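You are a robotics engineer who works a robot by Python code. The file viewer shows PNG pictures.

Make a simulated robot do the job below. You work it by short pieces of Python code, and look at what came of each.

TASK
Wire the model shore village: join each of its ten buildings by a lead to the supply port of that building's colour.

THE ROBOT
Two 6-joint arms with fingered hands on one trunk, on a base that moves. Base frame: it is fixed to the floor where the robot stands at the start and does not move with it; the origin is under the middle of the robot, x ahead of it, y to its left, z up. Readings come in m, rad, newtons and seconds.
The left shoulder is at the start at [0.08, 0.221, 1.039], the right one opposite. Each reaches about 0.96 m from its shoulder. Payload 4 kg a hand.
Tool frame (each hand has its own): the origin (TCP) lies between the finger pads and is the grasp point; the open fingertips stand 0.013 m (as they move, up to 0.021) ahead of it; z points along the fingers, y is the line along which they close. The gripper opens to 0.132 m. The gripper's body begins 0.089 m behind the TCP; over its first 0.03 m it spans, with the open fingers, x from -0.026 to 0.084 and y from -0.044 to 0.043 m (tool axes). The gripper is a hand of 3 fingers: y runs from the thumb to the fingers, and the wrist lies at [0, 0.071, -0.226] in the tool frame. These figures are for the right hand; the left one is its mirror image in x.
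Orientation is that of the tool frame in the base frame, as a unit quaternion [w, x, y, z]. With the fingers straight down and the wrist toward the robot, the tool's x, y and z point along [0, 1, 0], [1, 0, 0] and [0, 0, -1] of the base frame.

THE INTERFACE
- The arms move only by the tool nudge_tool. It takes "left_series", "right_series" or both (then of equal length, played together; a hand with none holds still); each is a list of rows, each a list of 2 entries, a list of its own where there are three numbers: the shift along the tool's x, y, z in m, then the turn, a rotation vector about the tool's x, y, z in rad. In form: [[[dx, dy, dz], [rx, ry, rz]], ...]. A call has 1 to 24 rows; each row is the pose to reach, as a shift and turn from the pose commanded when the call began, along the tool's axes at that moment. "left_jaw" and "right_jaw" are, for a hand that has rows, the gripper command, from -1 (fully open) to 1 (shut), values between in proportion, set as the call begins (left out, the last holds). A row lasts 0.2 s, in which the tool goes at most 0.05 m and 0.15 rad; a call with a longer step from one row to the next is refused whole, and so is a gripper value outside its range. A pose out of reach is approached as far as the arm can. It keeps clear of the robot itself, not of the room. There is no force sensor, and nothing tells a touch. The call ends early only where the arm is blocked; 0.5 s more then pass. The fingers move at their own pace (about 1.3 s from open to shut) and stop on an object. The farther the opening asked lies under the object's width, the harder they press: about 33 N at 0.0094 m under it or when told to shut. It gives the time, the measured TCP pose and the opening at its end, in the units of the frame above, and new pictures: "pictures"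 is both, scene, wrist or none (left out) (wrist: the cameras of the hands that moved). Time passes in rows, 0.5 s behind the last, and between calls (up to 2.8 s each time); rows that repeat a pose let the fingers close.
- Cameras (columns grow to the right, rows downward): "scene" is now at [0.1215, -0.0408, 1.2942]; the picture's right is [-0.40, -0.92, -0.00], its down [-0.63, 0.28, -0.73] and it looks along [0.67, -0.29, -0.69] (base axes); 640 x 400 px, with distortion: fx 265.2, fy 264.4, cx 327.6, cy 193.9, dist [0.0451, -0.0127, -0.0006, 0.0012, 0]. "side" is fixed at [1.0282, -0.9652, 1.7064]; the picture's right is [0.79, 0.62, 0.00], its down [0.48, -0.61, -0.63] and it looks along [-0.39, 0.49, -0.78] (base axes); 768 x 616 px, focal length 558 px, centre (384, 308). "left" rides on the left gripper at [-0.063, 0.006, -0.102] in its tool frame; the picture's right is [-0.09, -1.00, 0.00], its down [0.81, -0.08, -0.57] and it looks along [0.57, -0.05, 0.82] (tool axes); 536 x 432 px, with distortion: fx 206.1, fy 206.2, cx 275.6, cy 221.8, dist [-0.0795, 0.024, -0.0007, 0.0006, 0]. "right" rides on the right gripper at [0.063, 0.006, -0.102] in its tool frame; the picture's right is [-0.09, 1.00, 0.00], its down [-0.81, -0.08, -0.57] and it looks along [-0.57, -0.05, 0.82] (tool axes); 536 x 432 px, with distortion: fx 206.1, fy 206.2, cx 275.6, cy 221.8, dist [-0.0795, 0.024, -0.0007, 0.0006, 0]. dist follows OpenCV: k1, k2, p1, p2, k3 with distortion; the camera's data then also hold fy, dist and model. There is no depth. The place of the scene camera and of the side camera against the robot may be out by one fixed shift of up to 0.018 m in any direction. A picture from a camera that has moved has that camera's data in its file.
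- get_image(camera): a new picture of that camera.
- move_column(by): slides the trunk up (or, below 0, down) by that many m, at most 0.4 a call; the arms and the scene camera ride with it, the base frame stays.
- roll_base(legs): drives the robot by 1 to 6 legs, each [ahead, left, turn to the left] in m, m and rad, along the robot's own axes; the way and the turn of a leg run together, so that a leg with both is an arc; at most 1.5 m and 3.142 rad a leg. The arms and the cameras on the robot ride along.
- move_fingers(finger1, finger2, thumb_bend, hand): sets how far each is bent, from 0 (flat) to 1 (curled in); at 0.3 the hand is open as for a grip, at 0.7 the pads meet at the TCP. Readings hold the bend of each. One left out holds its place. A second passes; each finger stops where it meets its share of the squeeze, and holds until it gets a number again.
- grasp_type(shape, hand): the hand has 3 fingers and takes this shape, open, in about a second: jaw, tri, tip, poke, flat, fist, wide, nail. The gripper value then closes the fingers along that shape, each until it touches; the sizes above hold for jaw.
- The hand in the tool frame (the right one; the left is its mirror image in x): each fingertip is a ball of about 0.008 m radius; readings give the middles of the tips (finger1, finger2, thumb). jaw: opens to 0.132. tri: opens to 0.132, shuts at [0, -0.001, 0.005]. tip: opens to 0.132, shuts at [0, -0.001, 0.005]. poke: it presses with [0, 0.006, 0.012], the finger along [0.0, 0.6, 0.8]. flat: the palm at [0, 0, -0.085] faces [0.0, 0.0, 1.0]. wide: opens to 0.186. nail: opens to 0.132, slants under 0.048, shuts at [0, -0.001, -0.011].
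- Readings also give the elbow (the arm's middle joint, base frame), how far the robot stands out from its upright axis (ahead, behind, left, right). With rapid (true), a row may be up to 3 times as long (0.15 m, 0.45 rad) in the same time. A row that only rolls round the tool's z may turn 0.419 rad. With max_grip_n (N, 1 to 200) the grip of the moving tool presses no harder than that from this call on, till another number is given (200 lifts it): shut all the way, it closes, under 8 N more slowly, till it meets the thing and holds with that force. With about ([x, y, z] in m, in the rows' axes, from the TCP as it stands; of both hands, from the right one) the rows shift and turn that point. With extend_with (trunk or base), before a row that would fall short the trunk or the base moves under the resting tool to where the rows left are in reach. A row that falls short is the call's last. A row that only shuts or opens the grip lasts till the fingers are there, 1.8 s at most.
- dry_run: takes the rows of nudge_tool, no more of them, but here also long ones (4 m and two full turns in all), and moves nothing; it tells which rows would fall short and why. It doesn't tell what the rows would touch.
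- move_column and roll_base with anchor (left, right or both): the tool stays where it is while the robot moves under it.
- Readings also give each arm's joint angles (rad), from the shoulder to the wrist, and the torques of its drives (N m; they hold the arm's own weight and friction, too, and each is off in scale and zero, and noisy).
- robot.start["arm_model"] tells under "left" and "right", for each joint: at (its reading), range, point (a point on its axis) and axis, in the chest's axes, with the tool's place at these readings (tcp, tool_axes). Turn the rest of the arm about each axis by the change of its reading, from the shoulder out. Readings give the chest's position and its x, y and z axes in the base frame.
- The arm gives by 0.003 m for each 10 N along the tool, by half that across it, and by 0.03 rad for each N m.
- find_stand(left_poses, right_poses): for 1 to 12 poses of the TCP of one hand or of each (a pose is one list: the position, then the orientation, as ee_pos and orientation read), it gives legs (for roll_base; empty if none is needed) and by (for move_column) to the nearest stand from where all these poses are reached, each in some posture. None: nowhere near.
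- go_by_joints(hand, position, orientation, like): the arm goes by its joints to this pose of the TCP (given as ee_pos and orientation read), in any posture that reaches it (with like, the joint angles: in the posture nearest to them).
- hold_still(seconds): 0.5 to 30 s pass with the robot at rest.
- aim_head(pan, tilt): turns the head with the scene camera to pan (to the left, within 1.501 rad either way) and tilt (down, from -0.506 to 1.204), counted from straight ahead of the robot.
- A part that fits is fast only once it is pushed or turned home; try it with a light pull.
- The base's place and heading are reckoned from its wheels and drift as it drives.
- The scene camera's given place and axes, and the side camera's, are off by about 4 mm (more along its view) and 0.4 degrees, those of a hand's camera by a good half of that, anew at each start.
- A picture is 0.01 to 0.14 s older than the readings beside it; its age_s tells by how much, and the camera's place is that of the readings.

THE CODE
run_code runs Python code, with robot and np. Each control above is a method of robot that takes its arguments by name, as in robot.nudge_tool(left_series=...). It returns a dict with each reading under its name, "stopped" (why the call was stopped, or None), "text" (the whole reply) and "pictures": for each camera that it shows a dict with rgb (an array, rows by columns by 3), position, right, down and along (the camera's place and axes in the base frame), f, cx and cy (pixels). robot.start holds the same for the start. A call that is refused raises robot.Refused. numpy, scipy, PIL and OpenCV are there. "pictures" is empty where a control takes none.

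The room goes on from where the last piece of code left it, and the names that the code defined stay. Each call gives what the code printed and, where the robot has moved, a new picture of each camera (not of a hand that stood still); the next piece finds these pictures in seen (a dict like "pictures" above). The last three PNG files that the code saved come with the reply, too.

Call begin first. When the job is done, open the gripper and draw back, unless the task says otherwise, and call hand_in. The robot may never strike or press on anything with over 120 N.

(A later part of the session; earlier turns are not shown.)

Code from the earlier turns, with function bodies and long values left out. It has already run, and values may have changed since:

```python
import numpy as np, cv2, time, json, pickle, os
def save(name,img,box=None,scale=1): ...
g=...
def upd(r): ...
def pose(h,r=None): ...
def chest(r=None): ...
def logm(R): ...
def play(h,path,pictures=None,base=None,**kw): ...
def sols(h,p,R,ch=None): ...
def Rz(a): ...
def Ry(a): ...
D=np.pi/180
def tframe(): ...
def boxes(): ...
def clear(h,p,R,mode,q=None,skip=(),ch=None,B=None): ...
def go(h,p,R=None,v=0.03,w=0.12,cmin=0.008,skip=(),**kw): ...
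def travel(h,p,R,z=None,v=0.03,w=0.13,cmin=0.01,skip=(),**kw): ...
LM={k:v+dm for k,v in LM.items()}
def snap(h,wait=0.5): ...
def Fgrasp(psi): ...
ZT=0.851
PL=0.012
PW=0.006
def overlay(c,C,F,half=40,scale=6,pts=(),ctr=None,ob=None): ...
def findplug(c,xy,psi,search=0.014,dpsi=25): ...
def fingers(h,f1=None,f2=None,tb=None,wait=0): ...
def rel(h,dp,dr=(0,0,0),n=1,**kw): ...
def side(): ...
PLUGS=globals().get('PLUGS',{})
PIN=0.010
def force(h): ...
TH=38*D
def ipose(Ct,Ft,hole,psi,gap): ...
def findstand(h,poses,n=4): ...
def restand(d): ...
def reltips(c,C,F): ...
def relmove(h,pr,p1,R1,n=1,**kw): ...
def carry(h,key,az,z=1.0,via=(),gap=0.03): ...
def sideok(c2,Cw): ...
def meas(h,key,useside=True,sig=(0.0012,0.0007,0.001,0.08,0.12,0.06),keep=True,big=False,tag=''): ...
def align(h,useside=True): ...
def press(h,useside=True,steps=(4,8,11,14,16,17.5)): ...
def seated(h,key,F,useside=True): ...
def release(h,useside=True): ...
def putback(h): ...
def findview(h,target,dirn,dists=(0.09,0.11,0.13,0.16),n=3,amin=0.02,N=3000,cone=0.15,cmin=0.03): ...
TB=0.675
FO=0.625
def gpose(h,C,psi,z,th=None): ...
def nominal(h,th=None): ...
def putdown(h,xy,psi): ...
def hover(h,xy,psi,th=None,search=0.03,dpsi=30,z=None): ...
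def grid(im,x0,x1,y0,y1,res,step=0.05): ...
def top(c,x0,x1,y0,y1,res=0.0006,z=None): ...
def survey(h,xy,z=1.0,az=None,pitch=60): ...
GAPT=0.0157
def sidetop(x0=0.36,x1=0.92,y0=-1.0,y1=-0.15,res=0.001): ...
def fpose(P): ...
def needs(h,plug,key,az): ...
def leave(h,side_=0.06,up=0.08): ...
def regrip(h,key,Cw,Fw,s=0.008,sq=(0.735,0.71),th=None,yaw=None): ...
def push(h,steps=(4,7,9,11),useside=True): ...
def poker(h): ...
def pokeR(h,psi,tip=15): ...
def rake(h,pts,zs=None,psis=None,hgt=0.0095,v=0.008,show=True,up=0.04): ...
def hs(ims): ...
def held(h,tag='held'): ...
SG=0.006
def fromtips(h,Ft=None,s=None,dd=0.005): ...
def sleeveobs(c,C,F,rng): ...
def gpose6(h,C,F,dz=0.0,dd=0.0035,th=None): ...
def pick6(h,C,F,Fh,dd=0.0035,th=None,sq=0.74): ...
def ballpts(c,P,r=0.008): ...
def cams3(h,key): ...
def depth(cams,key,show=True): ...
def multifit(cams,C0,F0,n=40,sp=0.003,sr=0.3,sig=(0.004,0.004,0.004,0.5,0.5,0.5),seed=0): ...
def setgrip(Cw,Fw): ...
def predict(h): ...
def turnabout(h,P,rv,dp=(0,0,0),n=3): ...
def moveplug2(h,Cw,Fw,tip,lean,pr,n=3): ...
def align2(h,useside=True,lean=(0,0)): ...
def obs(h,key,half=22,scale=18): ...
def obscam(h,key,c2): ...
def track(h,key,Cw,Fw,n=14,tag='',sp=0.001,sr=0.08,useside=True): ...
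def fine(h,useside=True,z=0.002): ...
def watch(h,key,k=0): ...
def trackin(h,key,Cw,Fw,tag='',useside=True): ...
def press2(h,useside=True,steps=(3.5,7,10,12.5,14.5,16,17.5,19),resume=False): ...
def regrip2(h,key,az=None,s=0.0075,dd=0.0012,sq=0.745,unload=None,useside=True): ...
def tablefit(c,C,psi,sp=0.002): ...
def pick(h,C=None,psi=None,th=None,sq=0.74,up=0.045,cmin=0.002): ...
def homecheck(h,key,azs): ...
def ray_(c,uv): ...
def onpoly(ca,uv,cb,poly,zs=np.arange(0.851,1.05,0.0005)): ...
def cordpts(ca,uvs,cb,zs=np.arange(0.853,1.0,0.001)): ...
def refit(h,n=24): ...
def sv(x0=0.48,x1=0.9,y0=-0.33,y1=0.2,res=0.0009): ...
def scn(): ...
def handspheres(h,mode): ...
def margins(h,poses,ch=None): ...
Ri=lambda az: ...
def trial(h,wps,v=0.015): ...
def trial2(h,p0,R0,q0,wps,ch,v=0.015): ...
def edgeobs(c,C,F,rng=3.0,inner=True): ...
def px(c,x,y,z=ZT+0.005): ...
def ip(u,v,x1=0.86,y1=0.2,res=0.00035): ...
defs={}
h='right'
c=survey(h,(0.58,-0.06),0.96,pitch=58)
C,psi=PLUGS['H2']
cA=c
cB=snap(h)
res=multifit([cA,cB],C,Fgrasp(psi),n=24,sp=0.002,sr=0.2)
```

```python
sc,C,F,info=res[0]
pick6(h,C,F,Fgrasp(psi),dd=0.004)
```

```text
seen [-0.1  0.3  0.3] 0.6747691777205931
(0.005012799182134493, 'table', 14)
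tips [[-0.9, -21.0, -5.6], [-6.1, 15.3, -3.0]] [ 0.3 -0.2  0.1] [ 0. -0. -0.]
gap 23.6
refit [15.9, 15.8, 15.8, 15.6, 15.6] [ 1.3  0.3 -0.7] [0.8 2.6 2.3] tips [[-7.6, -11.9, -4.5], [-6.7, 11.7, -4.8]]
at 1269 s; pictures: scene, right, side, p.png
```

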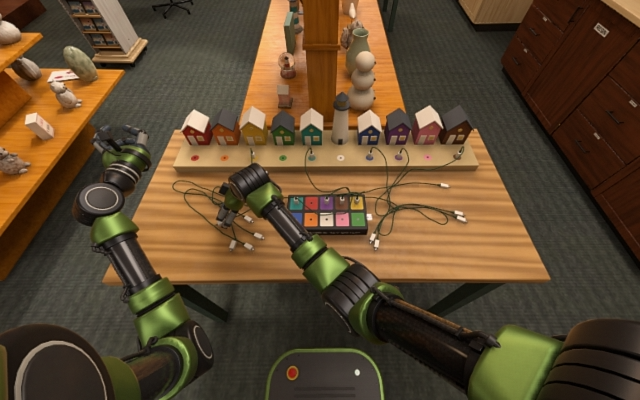

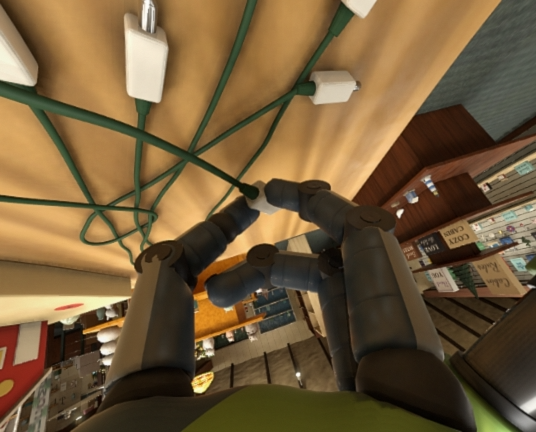

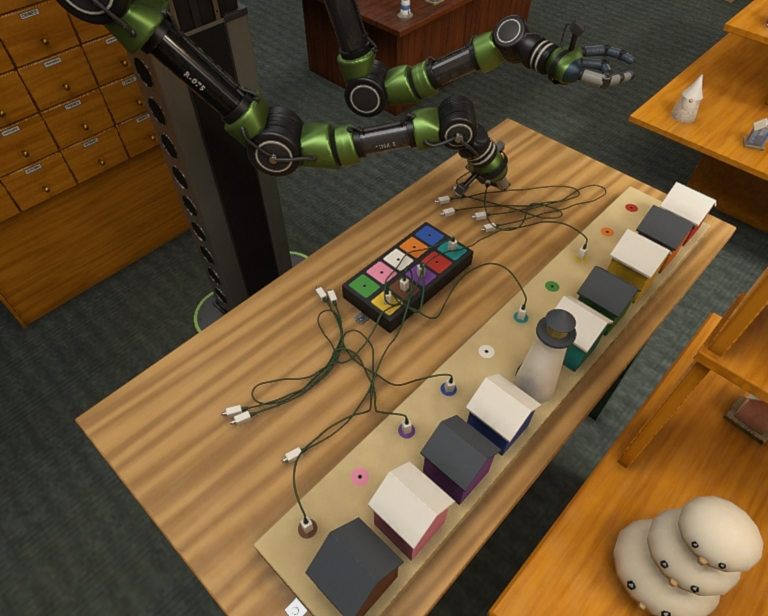

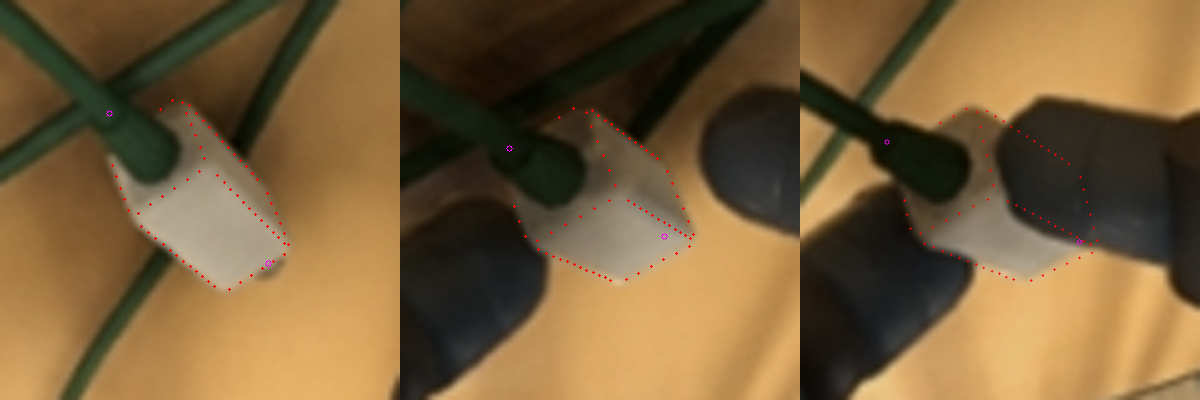

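```python
save('v1.png',top(cA,0.66,0.82,-0.07,0.16,0.0002,ZT+0.004))
save('v2.png',top(snap('right'),0.64,0.82,-0.07,0.16,0.0002,ZT+0.004))
```

```text
at 1269 s; pictures: scene, side, v1.png, v2.png
```

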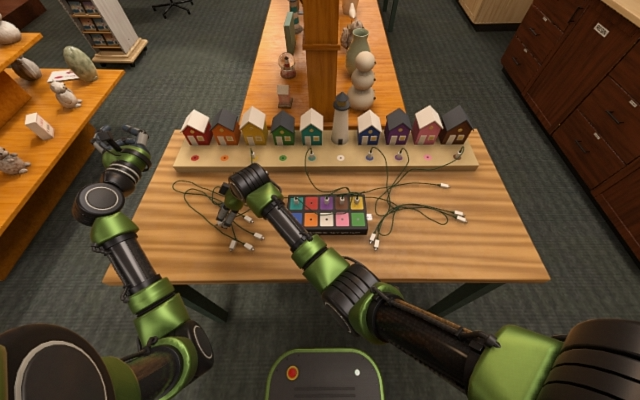

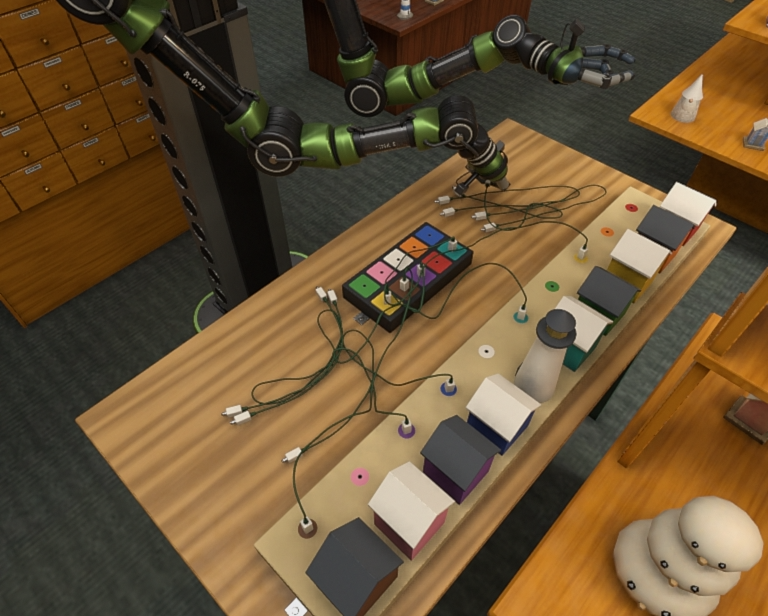

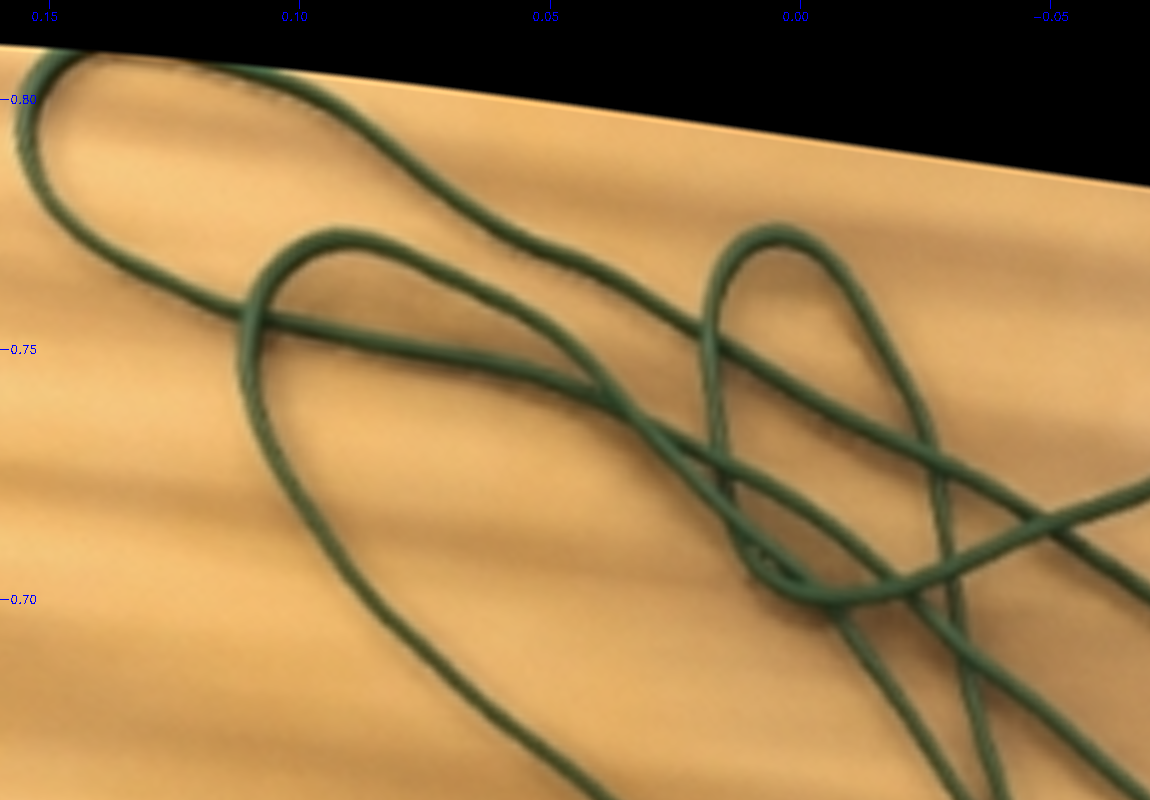

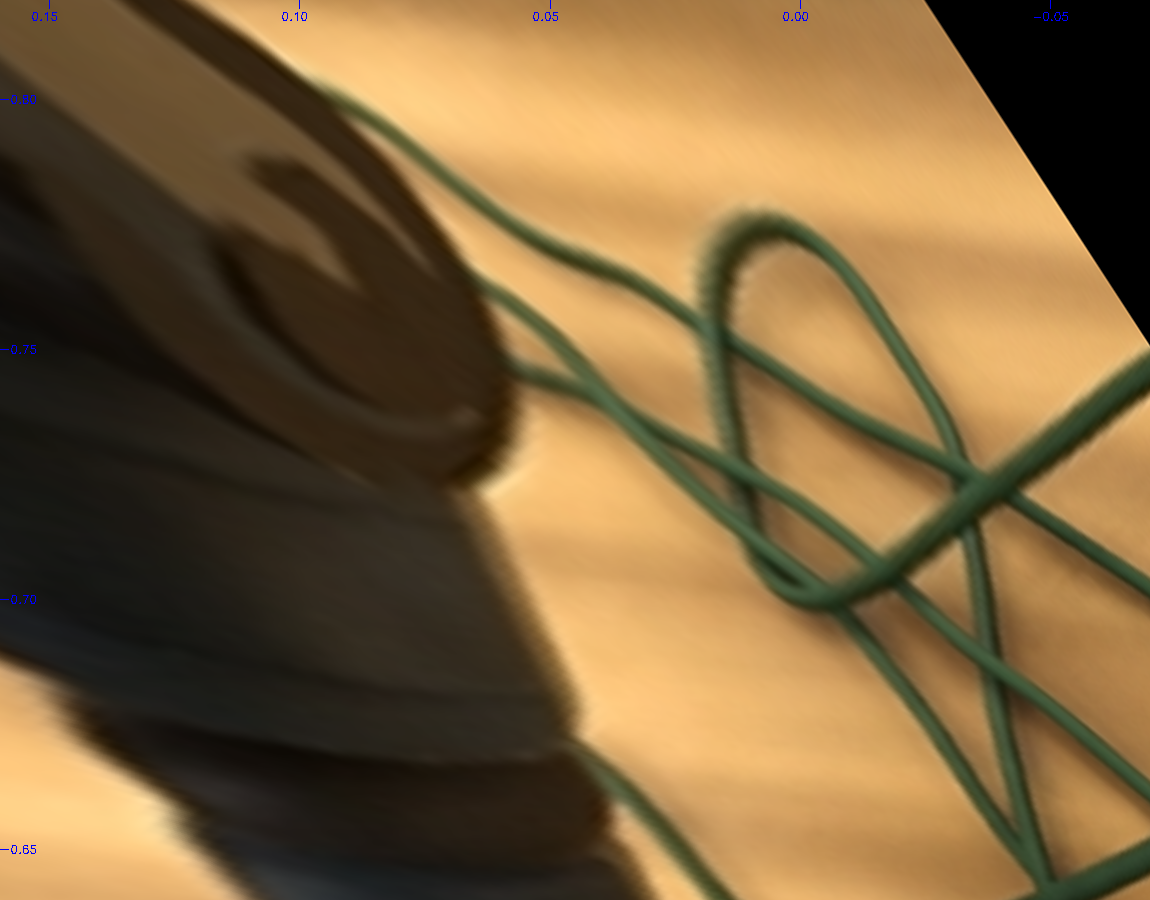

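```python
def pp(xyz,psi,pitch=0):
    R=Fgrasp(psi*D)@Ry(-pitch*D)@g.Ft.T; return np.array(xyz,float)-R@g.Ct,R
for xyz,ps in [((0.60,-0.05,0.96),110),((0.70,-0.15,0.98),50),((0.77,-0.24,0.975),-10),((0.765,-0.195,0.95),-10),((0.765,-0.195,0.862),-10),((0.765,-0.195,0.862),0),((0.765,-0.195,0.862),20),((0.765,-0.195,0.862),40),((0.765,-0.09,0.862),0),((0.765,-0.09,0.862),20),((0.765,-0.09,0.862),40)]:
    p,R=pp(xyz,ps); print(xyz,ps,margins(h,[(p,R)]),clear(h,p,R,'pinch',skip=('table',)),(p+R@np.array([0.063,0.006,-0.102])).round(3))
print([b[0] for b in boxes()])
```

```text
(0.6, -0.05, 0.96) 110 [0.74] (0.11760931583073042, 'Steal', 23) [ 0.587 -0.162  1.02 ]
(0.7, -0.15, 0.98) 50 [0.37] (0.09124260790946008, 'Steal', 18) [ 0.596 -0.195  1.04 ]
(0.77, -0.24, 0.975) -10 [0.04] (0.08562031961014191, 'Steal', 18) [ 0.679 -0.172  1.035]
(0.765, -0.195, 0.95) -10 [-9] (0.07314758359803038, 'Steal', 18) [ 0.674 -0.127  1.01 ]
(0.765, -0.195, 0.862) -10 [-9] (0.027420851610145933, 'supply', 18) [ 0.674 -0.127  0.922]
(0.765, -0.195, 0.862) 0 [-9] (0.026674383129359543, 'supply', 19) [ 0.664 -0.144  0.922]
(0.765, -0.195, 0.862) 20 [0.46] (0.029482255099228284, 'Steal', 21) [ 0.653 -0.182  0.922]
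(0.765, -0.195, 0.862) 40 [0.63] (0.010527951089983771, 'Steal', 23) [ 0.655 -0.221  0.922]
(0.765, -0.09, 0.862) 0 [-9] (0.05987310482339756, 'base', 14) [ 0.664 -0.039  0.922]
(0.765, -0.09, 0.862) 20 [-9] (0.05532880280336983, 'base', 14) [ 0.653 -0.077  0.922]
(0.765, -0.09, 0.862) 40 [-9] (0.05068161460755535, 'base', 14) [ 0.655 -0.116  0.922]
['table', 'base', 'houses', 'light', 'supply', 'Hbrown', 'Hteal', 'Steal', 'Hpurple', 'Hblue', 'Spurple', 'Sbrown', 'Hyellow', 'Syellow']
at 1269 s; pictures: none, as the robot has not moved
```

```python
for ps in (0,15,30):
    poses=[pose(h),pp((0.70,-0.15,0.98),50),pp((0.765,-0.23,0.975),ps),pp((0.765,-0.195,0.862),ps),pp((0.765,-0.09,0.862),ps)]
    print(ps,findstand(h,poses,4))
print(chest()[0],tframe()[0],[ (round(m,2),q.round(2)) for m,q in sols(h,*pp((0.765,-0.195,0.862),20))])
```

```text
0 [(-0.119, 0.41, array([0.036, 0.688, 0.18 ]), 1.54), (-0.103, 0.33, array([0.036, 0.688, 0.14 ]), 1.5), (-0.102, 0.23, array([-0.064,  0.338,  0.   ]), 1.361), (-0.101, 0.26, array([-0.001,  0.288,  0.099]), 1.46)]
15 [(-0.201, 0.35, array([-0.063,  0.238,  0.019]), 1.38), (-0.201, 0.33, array([-0.063,  0.288,  0.   ]), 1.361), (-0.198, 0.32, array([-0.063,  0.238,  0.   ]), 1.361), (-0.194, 0.37, array([-0.001,  0.238,  0.099]), 1.46)]
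30 [(-0.246, 0.35, array([-0.063,  0.138,  0.   ]), 1.361), (-0.24, 0.44, array([-0.063,  0.188,  0.   ]), 1.361), (-0.234, 0.37, array([-0.   ,  0.238,  0.   ]), 1.361), (-0.234, 0.37, array([-0.003,  0.238,  0.   ]), 1.361)]
[ 0.0674 -0.2876  1.3613] [ 0.8387 -0.3822  0.    ] [(0.46, array([-0.73,  0.83,  0.  ,  0.65, -0.75, -1.54, -0.5 ])), (0.36, array([-0.73,  0.83,  0.  ,  0.65,  2.39,  1.54,  2.64]))]
at 1269 s; pictures: none, as the robot has not moved
```

```python
for x in (0.76,0.74):
  for ps in (10,20,30,45,60,75,90):
    print(x,ps,[(margins(h,[pp((x,y,0.862),ps)])[0],round(clear(h,*pp((x,y,0.862),ps),'pinch',skip=('table',))[0]*1000)) for y in (-0.2,-0.16,-0.12,-0.08)])
ch=chest()
for dz in (-0.06,-0.12):
  for dx in (0,0.04):
    c2=(ch[0]+[dx,0,dz],ch[1]); print(dx,dz,[[margins(h,[pp((0.76,y,0.862),ps)],c2)[0] for y in (-0.2,-0.12,-0.08)] for ps in (10,20,30,45)],margins(h,[pose(h)],c2))
for ps in (-40,-20,0,10,20,30,45):
    print('left',ps,margins('left',[gpose('left',(0.76,y),ps*D,0.011) for y in (-0.12,-0.08)]))
```

```text
0.76 10 [(0.39, 23), (-9, 43), (-9, 59), (-9, 64)]
0.76 20 [(0.44, 24), (0.32, 41), (-9, 57), (-9, 61)]
0.76 30 [(0.52, 20), (0.55, 42), (-9, 55), (-9, 59)]
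0.76 45 [(0.67, -4), (0.69, 27), (0.66, 51), (-9, 55)]
0.76 60 [(0.83, -19), (0.84, 10), (0.81, 38), (0.57, 42)]
0.76 75 [(0.98, 5), (0.99, 2), (0.86, 22), (0.66, 30)]
0.76 90 [(1.02, 7), (0.94, 11), (0.81, 15), (0.62, 19)]
0.74 10 [(0.32, 11), (-9, 32), (-9, 69), (-9, 84)]
0.74 20 [(0.38, 14), (0.43, 32), (-9, 66), (-9, 81)]
0.74 30 [(0.47, 10), (0.49, 30), (0.53, 63), (-9, 79)]
0.74 45 [(0.63, -1), (0.64, 25), (0.66, 58), (0.53, 75)]
0.74 60 [(0.79, -24), (0.8, 8), (0.81, 36), (0.74, 62)]
0.74 75 [(0.94, -9), (0.95, -13), (0.97, 21), (0.81, 50)]
0.74 90 [(1.03, 13), (1.06, 6), (0.94, 14), (0.79, 39)]
0 -0.06 [[0.23, -9, -9], [0.3, 0.21, -9], [0.39, 0.46, -9], [0.54, 0.58, 0.63]] [0.73]
0.04 -0.06 [[0.12, 0.25, -9], [0.21, 0.27, 0.3], [0.31, 0.34, 0.39], [0.47, 0.48, 0.51]] [0.67]
0 -0.12 [[0.11, -9, -9], [0.19, 0.27, -9], [0.28, 0.33, 0.4], [0.43, 0.46, 0.49]] [0.59]
0.04 -0.12 [[0.01, 0.09, -9], [0.1, 0.14, 0.21], [0.2, 0.23, 0.26], [0.35, 0.37, 0.39]] [0.53]
left -40 [0.78, 0.81]
left -20 [0.57, 0.61]
left 0 [0.33, 0.37]
left 10 [0.21, 0.25]
left 20 [0.1, 0.14]
left 30 [0.01, 0.04]
left 45 [-0.09, -0.07]
at 1269 s; pictures: none, as the robot has not moved
```

```python
ch=chest()
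for hh in ('right','left'):
  Ct,Ft=nominal(hh)
  for dx,dz in ((0,0),(0,-0.06),(0,-0.12),(0.04,-0.06),(0.04,-0.12)):
    c2=(ch[0]+[dx,0,dz],ch[1]); print(hh,dx,dz,[(az,margins(hh,[ipose(Ct,Ft,LM['Hred'],az*D,-0.01),ipose(Ct,Ft,LM['Hred'],az*D,0.06)],c2)) for az in (-20,0,20,40)])
```

```text
right 0 0 [(-20, [-9, -9]), (0, [-9, -9]), (20, [-9, -9]), (40, [-9, -9])]
right 0 -0.06 [(-20, [-9, -9]), (0, [-9, -9]), (20, [-9, -9]), (40, [-9, -9])]
right 0 -0.12 [(-20, [-9, -9]), (0, [-9, -9]), (20, [-9, -9]), (40, [-9, -9])]
right 0.04 -0.06 [(-20, [-9, -9]), (0, [-9, -9]), (20, [-9, -9]), (40, [-9, -9])]
right 0.04 -0.12 [(-20, [-9, -9]), (0, [-9, -9]), (20, [-9, -9]), (40, [-9, -9])]
left 0 0 [(-20, [-9, 0.44]), (0, [0.85, 0.79]), (20, [1.18, 1.16]), (40, [1.22, 1.03])]
left 0 -0.06 [(-20, [0.45, 0.4]), (0, [0.8, 0.74]), (20, [1.18, 1.04]), (40, [1.05, 0.93])]
left 0 -0.12 [(-20, [0.41, 0.37]), (0, [0.75, 0.68]), (20, [1.06, 0.95]), (40, [0.95, 0.87])]
left 0.04 -0.06 [(-20, [0.39, 0.35]), (0, [0.75, 0.69]), (20, [1.03, 0.89]), (40, [0.99, 0.85])]
left 0.04 -0.12 [(-20, [0.36, 0.32]), (0, [0.7, 0.63]), (20, [0.91, 0.8]), (40, [0.87, 0.77])]
at 1269 s; pictures: none, as the robot has not moved
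```

```python
go(h,*pp((0.61,-0.06,0.95),108),v=0.015)
upd(robot.move_column(by=-0.10,anchor='right')); print(chest()[0],pose('left')[0])
wps=[pp((0.69,-0.15,0.975),60),pp((0.765,-0.215,0.97),22)]
path,k=trial(h,wps); print(k)
print(margins(h,[pp((0.76,y,0.862),18) for y in (-0.195,-0.16,-0.13,-0.11,-0.09)]))
if k['m']>0.05 and k['c'][0]>0.02: play(h,path)
save('v2.png',sv(0.55,0.92,-0.4,0.1,0.0006))
```

```text
[ 0.0667 -0.2873  1.2625] [0.7624 0.1555 1.0286]
{'m': 0.082, 'c': (0.0825, 'Steal', 18), 'a': 0.129, 'q': array([-0.703 ,  0.8492,  0.    ,  1.2279, -0.8142, -1.9251, -0.9709])}
[0.21, 0.24, 0.29, 0.27, -9]
at 1277 s; pictures: scene, right, left, side, v2.png
```

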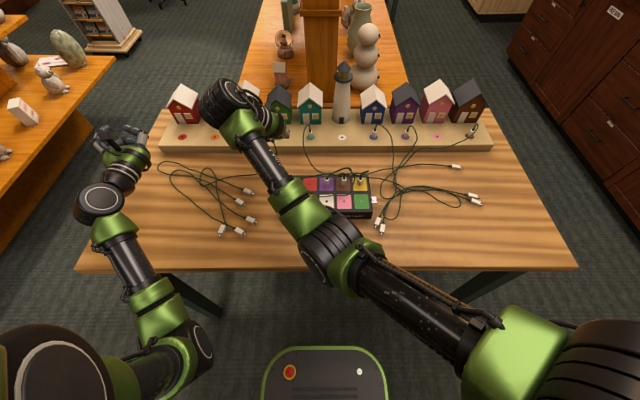

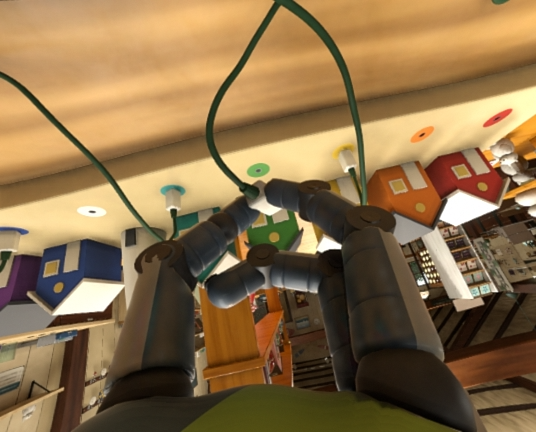

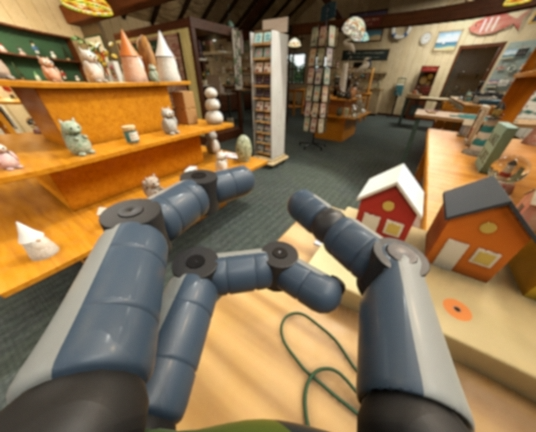

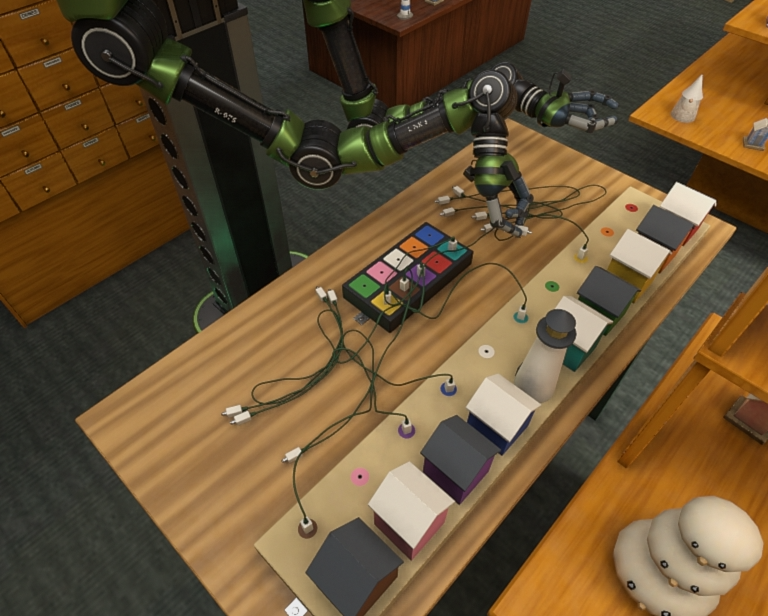

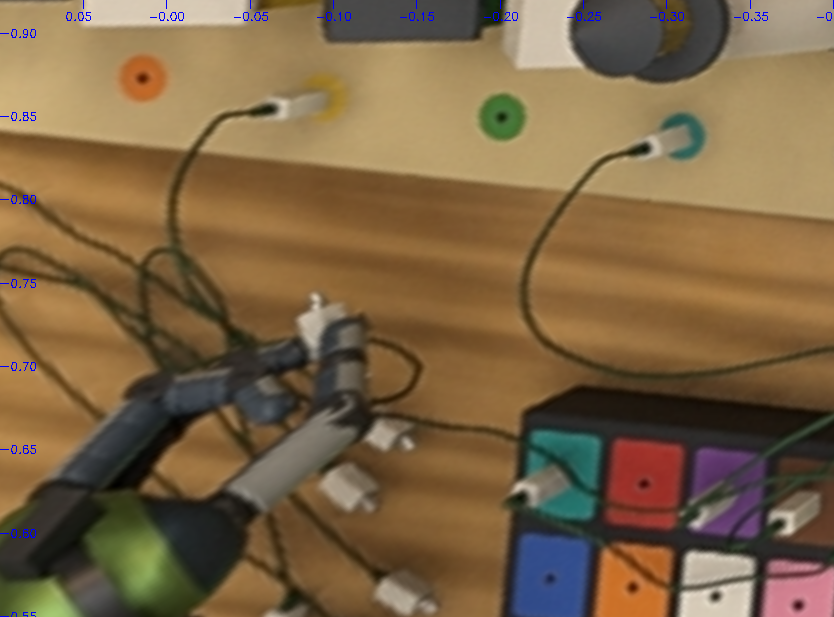

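```python
path,k=trial(h,[pp((0.762,-0.205,0.92),20),pp((0.76,-0.2,0.866),18)]); print(k)
assert k['m']>0.05 and k['c'][0]>0.004
play(h,path); i1=snap(h)['rgb']
path,k=trial(h,[pp((0.76,-0.11,0.864),18)],v=0.01); print(k)
assert k['m']>0.05 and k['c'][0]>0.004
play(h,path); save('r.png',hs([i1,snap(h)['rgb']])); save('v2.png',sv(0.55,0.92,-0.4,0.1,0.0006))
```

```text
{'m': 0.089, 'c': (0.0115, 'table', 0), 'a': 0.142, 'q': array([-0.7352,  0.7994,  0.    ,  1.0097, -0.773 , -1.8043, -0.7015])}
{'m': 0.217, 'c': (0.0084, 'table', 0), 'a': 0.054, 'q': array([-0.8404,  1.1363,  0.    ,  0.343 , -0.735 , -1.6351, -0.3961])}
at 1284 s; pictures: scene, right, side, r.png, v2.png
```

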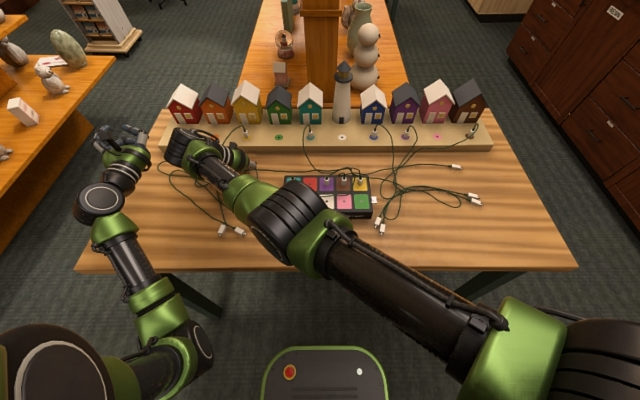

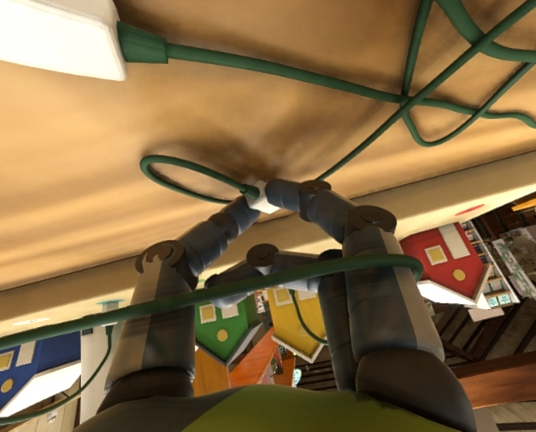

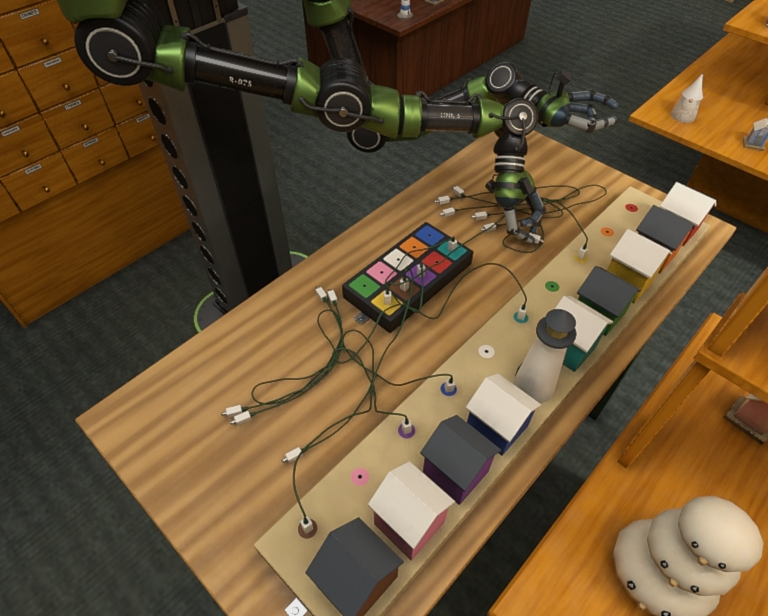

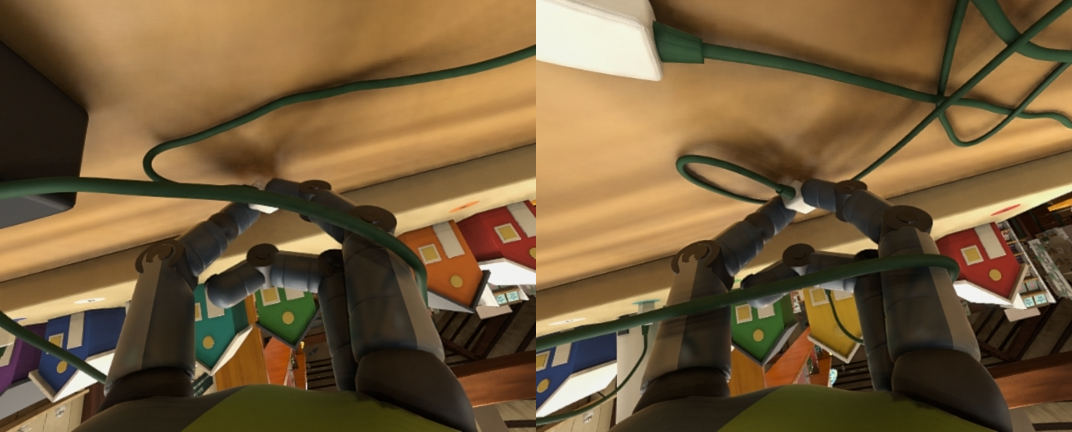

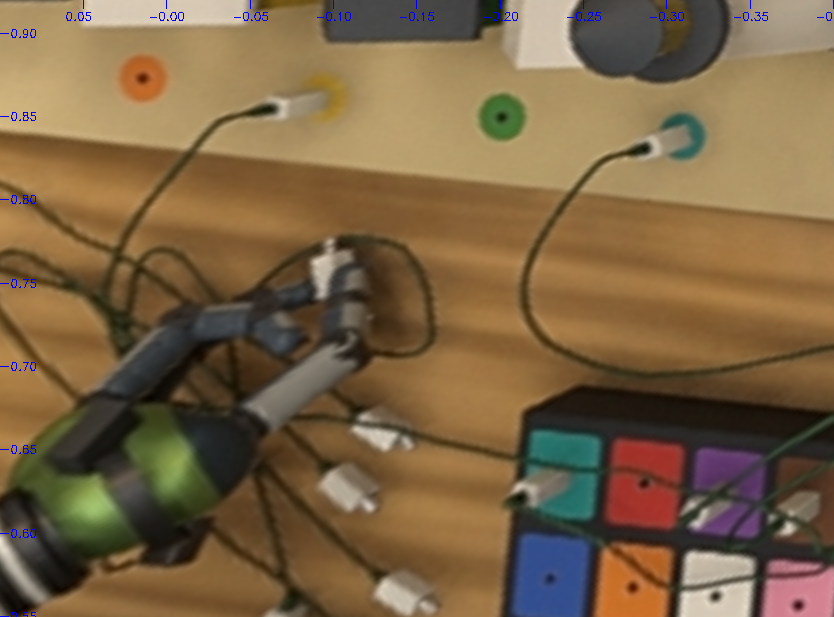

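```python
rel(h,[0,0,-0.0045],n=2); fingers(h,FO,None,0.66); rel(h,[0,0,0.018],n=3)
rel(h,[0.0,-0.05,0.012],n=5); i1=snap(h)['rgb']
path,k=trial(h,[(pose(h)[0]+[-0.01,0,0.075],pose(h)[1])]); print(k)
if k['m']>0.03: play(h,path)
save('r.png',hs([i1,snap(h)['rgb']])); save('v2.png',sv(0.55,0.92,-0.4,0.1,0.0006))
```

```text
{'m': 0.042, 'c': (0.0489, 'table', 0), 'a': 0.114, 'q': array([-0.7938,  0.9364,  0.    ,  1.0451, -0.8153, -1.9654, -0.7896])}
at 1296 s; pictures: scene, right, side, r.png, v2.png
```

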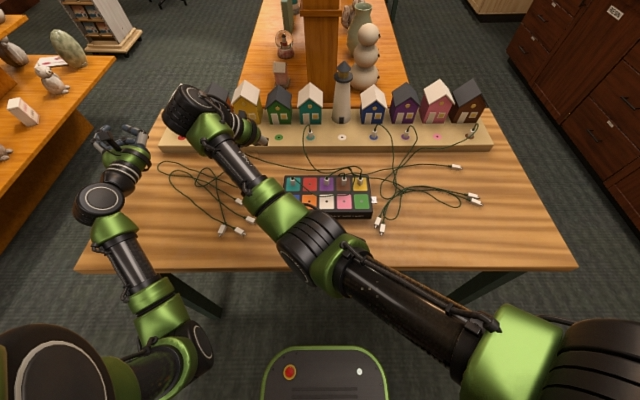

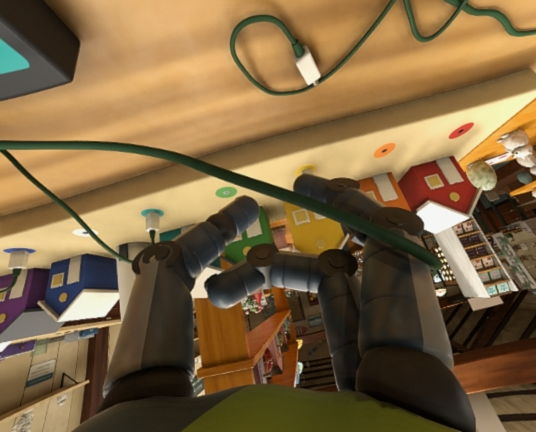

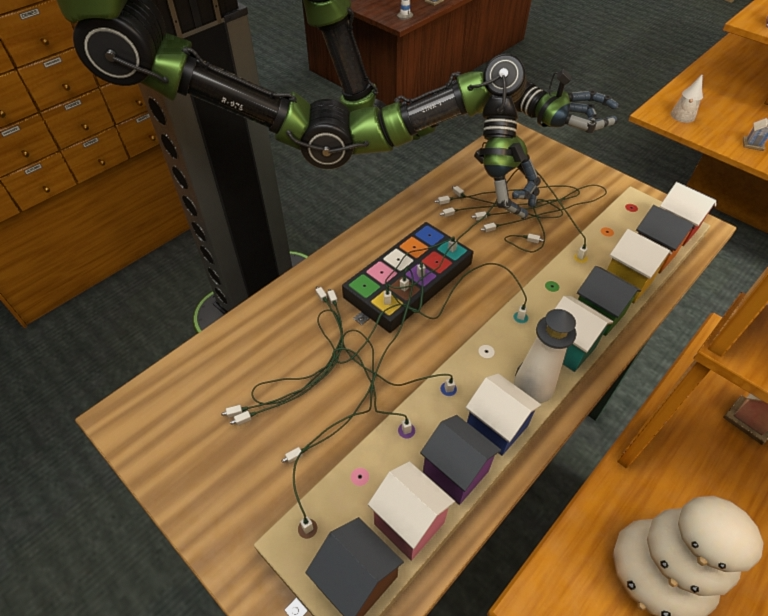

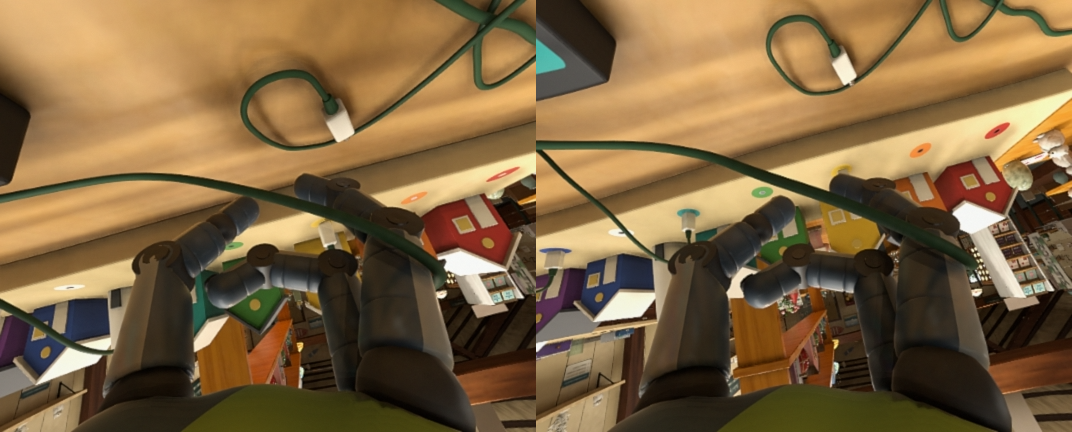

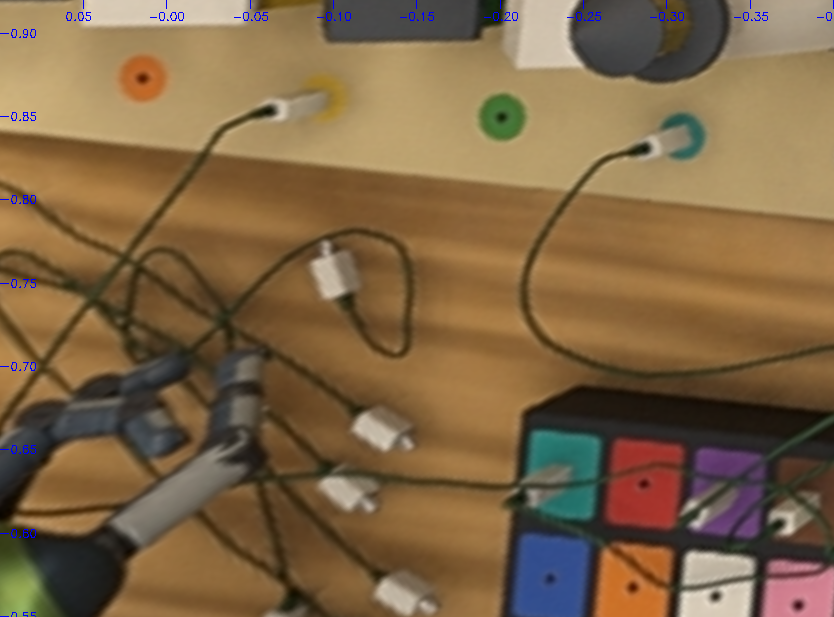

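```python
p,R=pose(h); print(p)
path,k=trial(h,[(p+[0.0,-0.04,-0.04],R),(p+[0.005,-0.075,-0.045],R)],v=0.012); print(k)
if k['m']>0.02: play(h,path)
save('r.png',hs([snap(h)['rgb']])); save('v2.png',side()['rgb'],box=(380,100,620,340),scale=4)
```

```text
[ 0.7456 -0.1565  0.9769]
{'m': 0.045, 'c': (0.043, 'Steal', 23), 'a': 0.145, 'q': array([-0.695 ,  0.7596,  0.    ,  1.2482, -0.8063, -1.9182, -0.8766])}
at 1299 s; pictures: scene, right, side, r.png, v2.png
```

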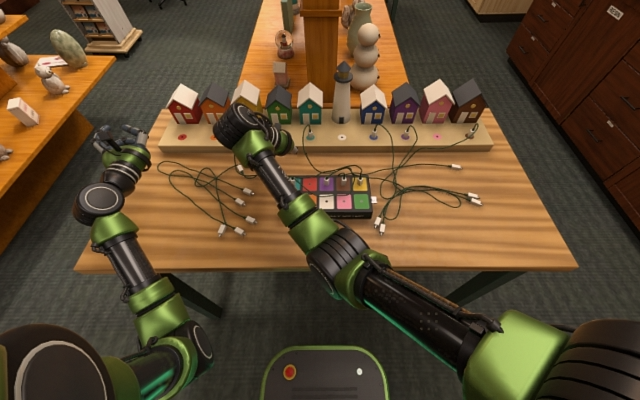

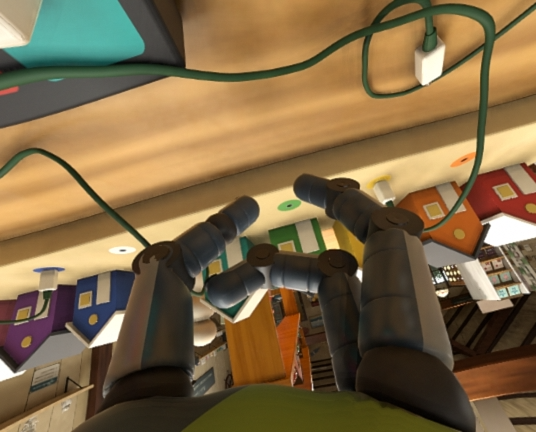

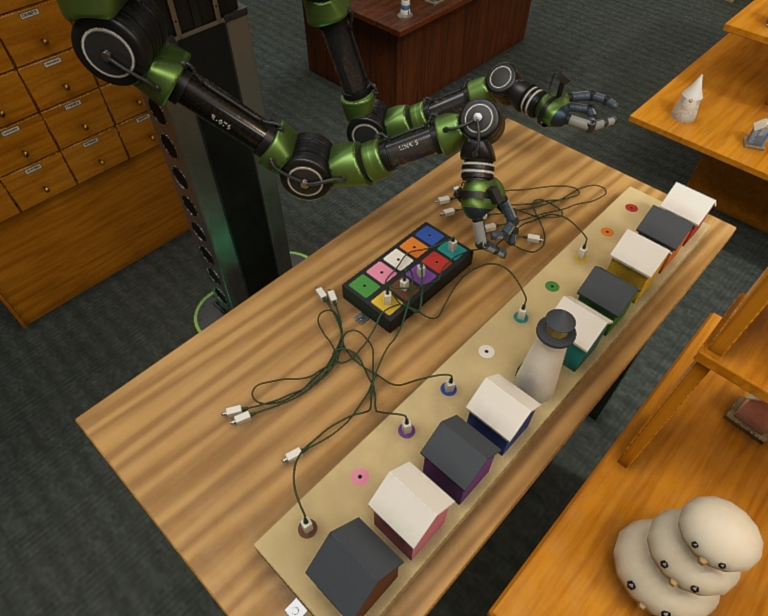

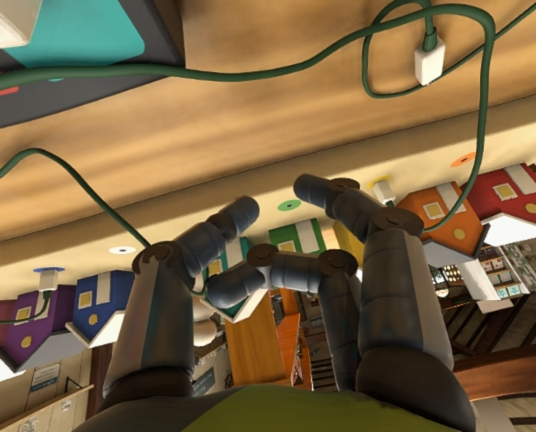

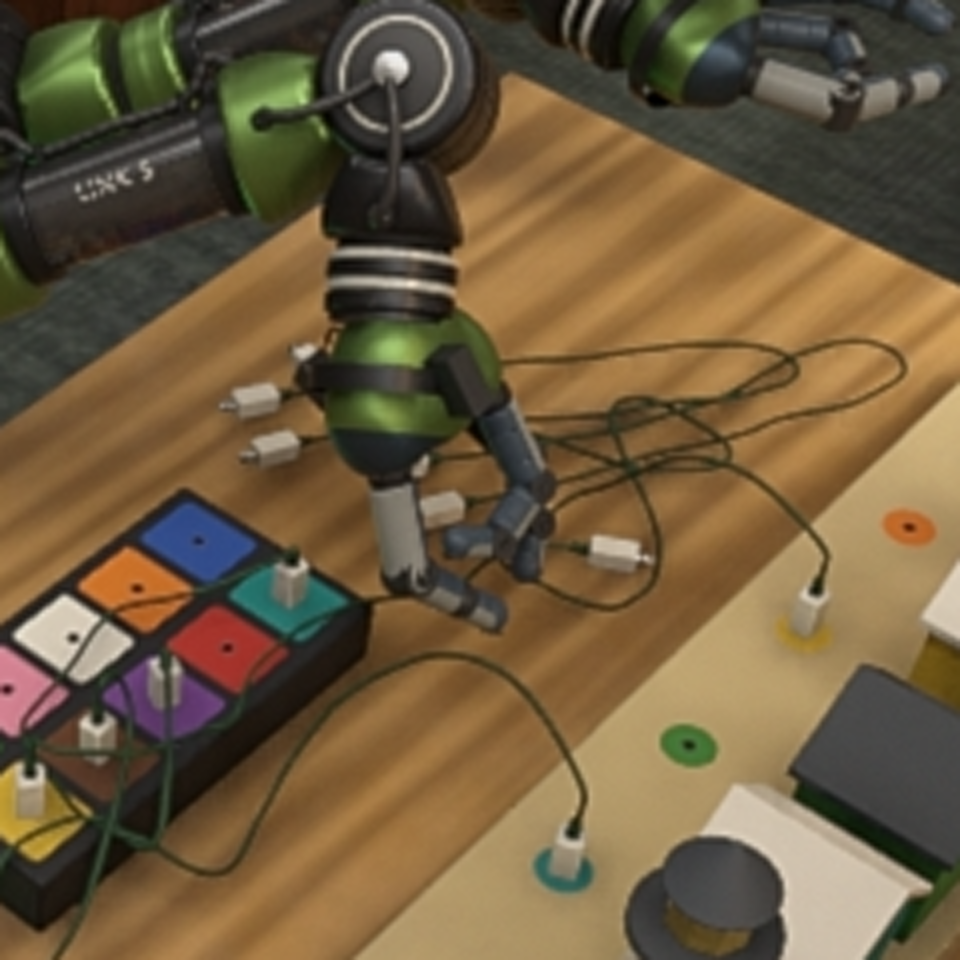

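```python
p,R=pose(h)
path,k=trial(h,[(p+[0,0,0.06],Rz(20*D)@R)],v=0.015); print(k)
assert k['m']>0.02
play(h,path); upd(robot.move_column(by=0.10))
c=survey(h,(0.70,-0.10),0.98,pitch=58); save('v1.png',top(c,0.60,0.90,-0.28,0.08,0.0004)); save('v2.png',sv(0.55,0.92,-0.4,0.1,0.0006))
```

```text
{'m': 0.108, 'c': (0.0492, 'Steal', 23), 'a': 0.202, 'q': array([-0.6418,  0.7417,  0.    ,  1.4742, -0.7204, -1.8263, -1.2867])}
at 1310 s; pictures: scene, right, left, side, v1.png, v2.png
```

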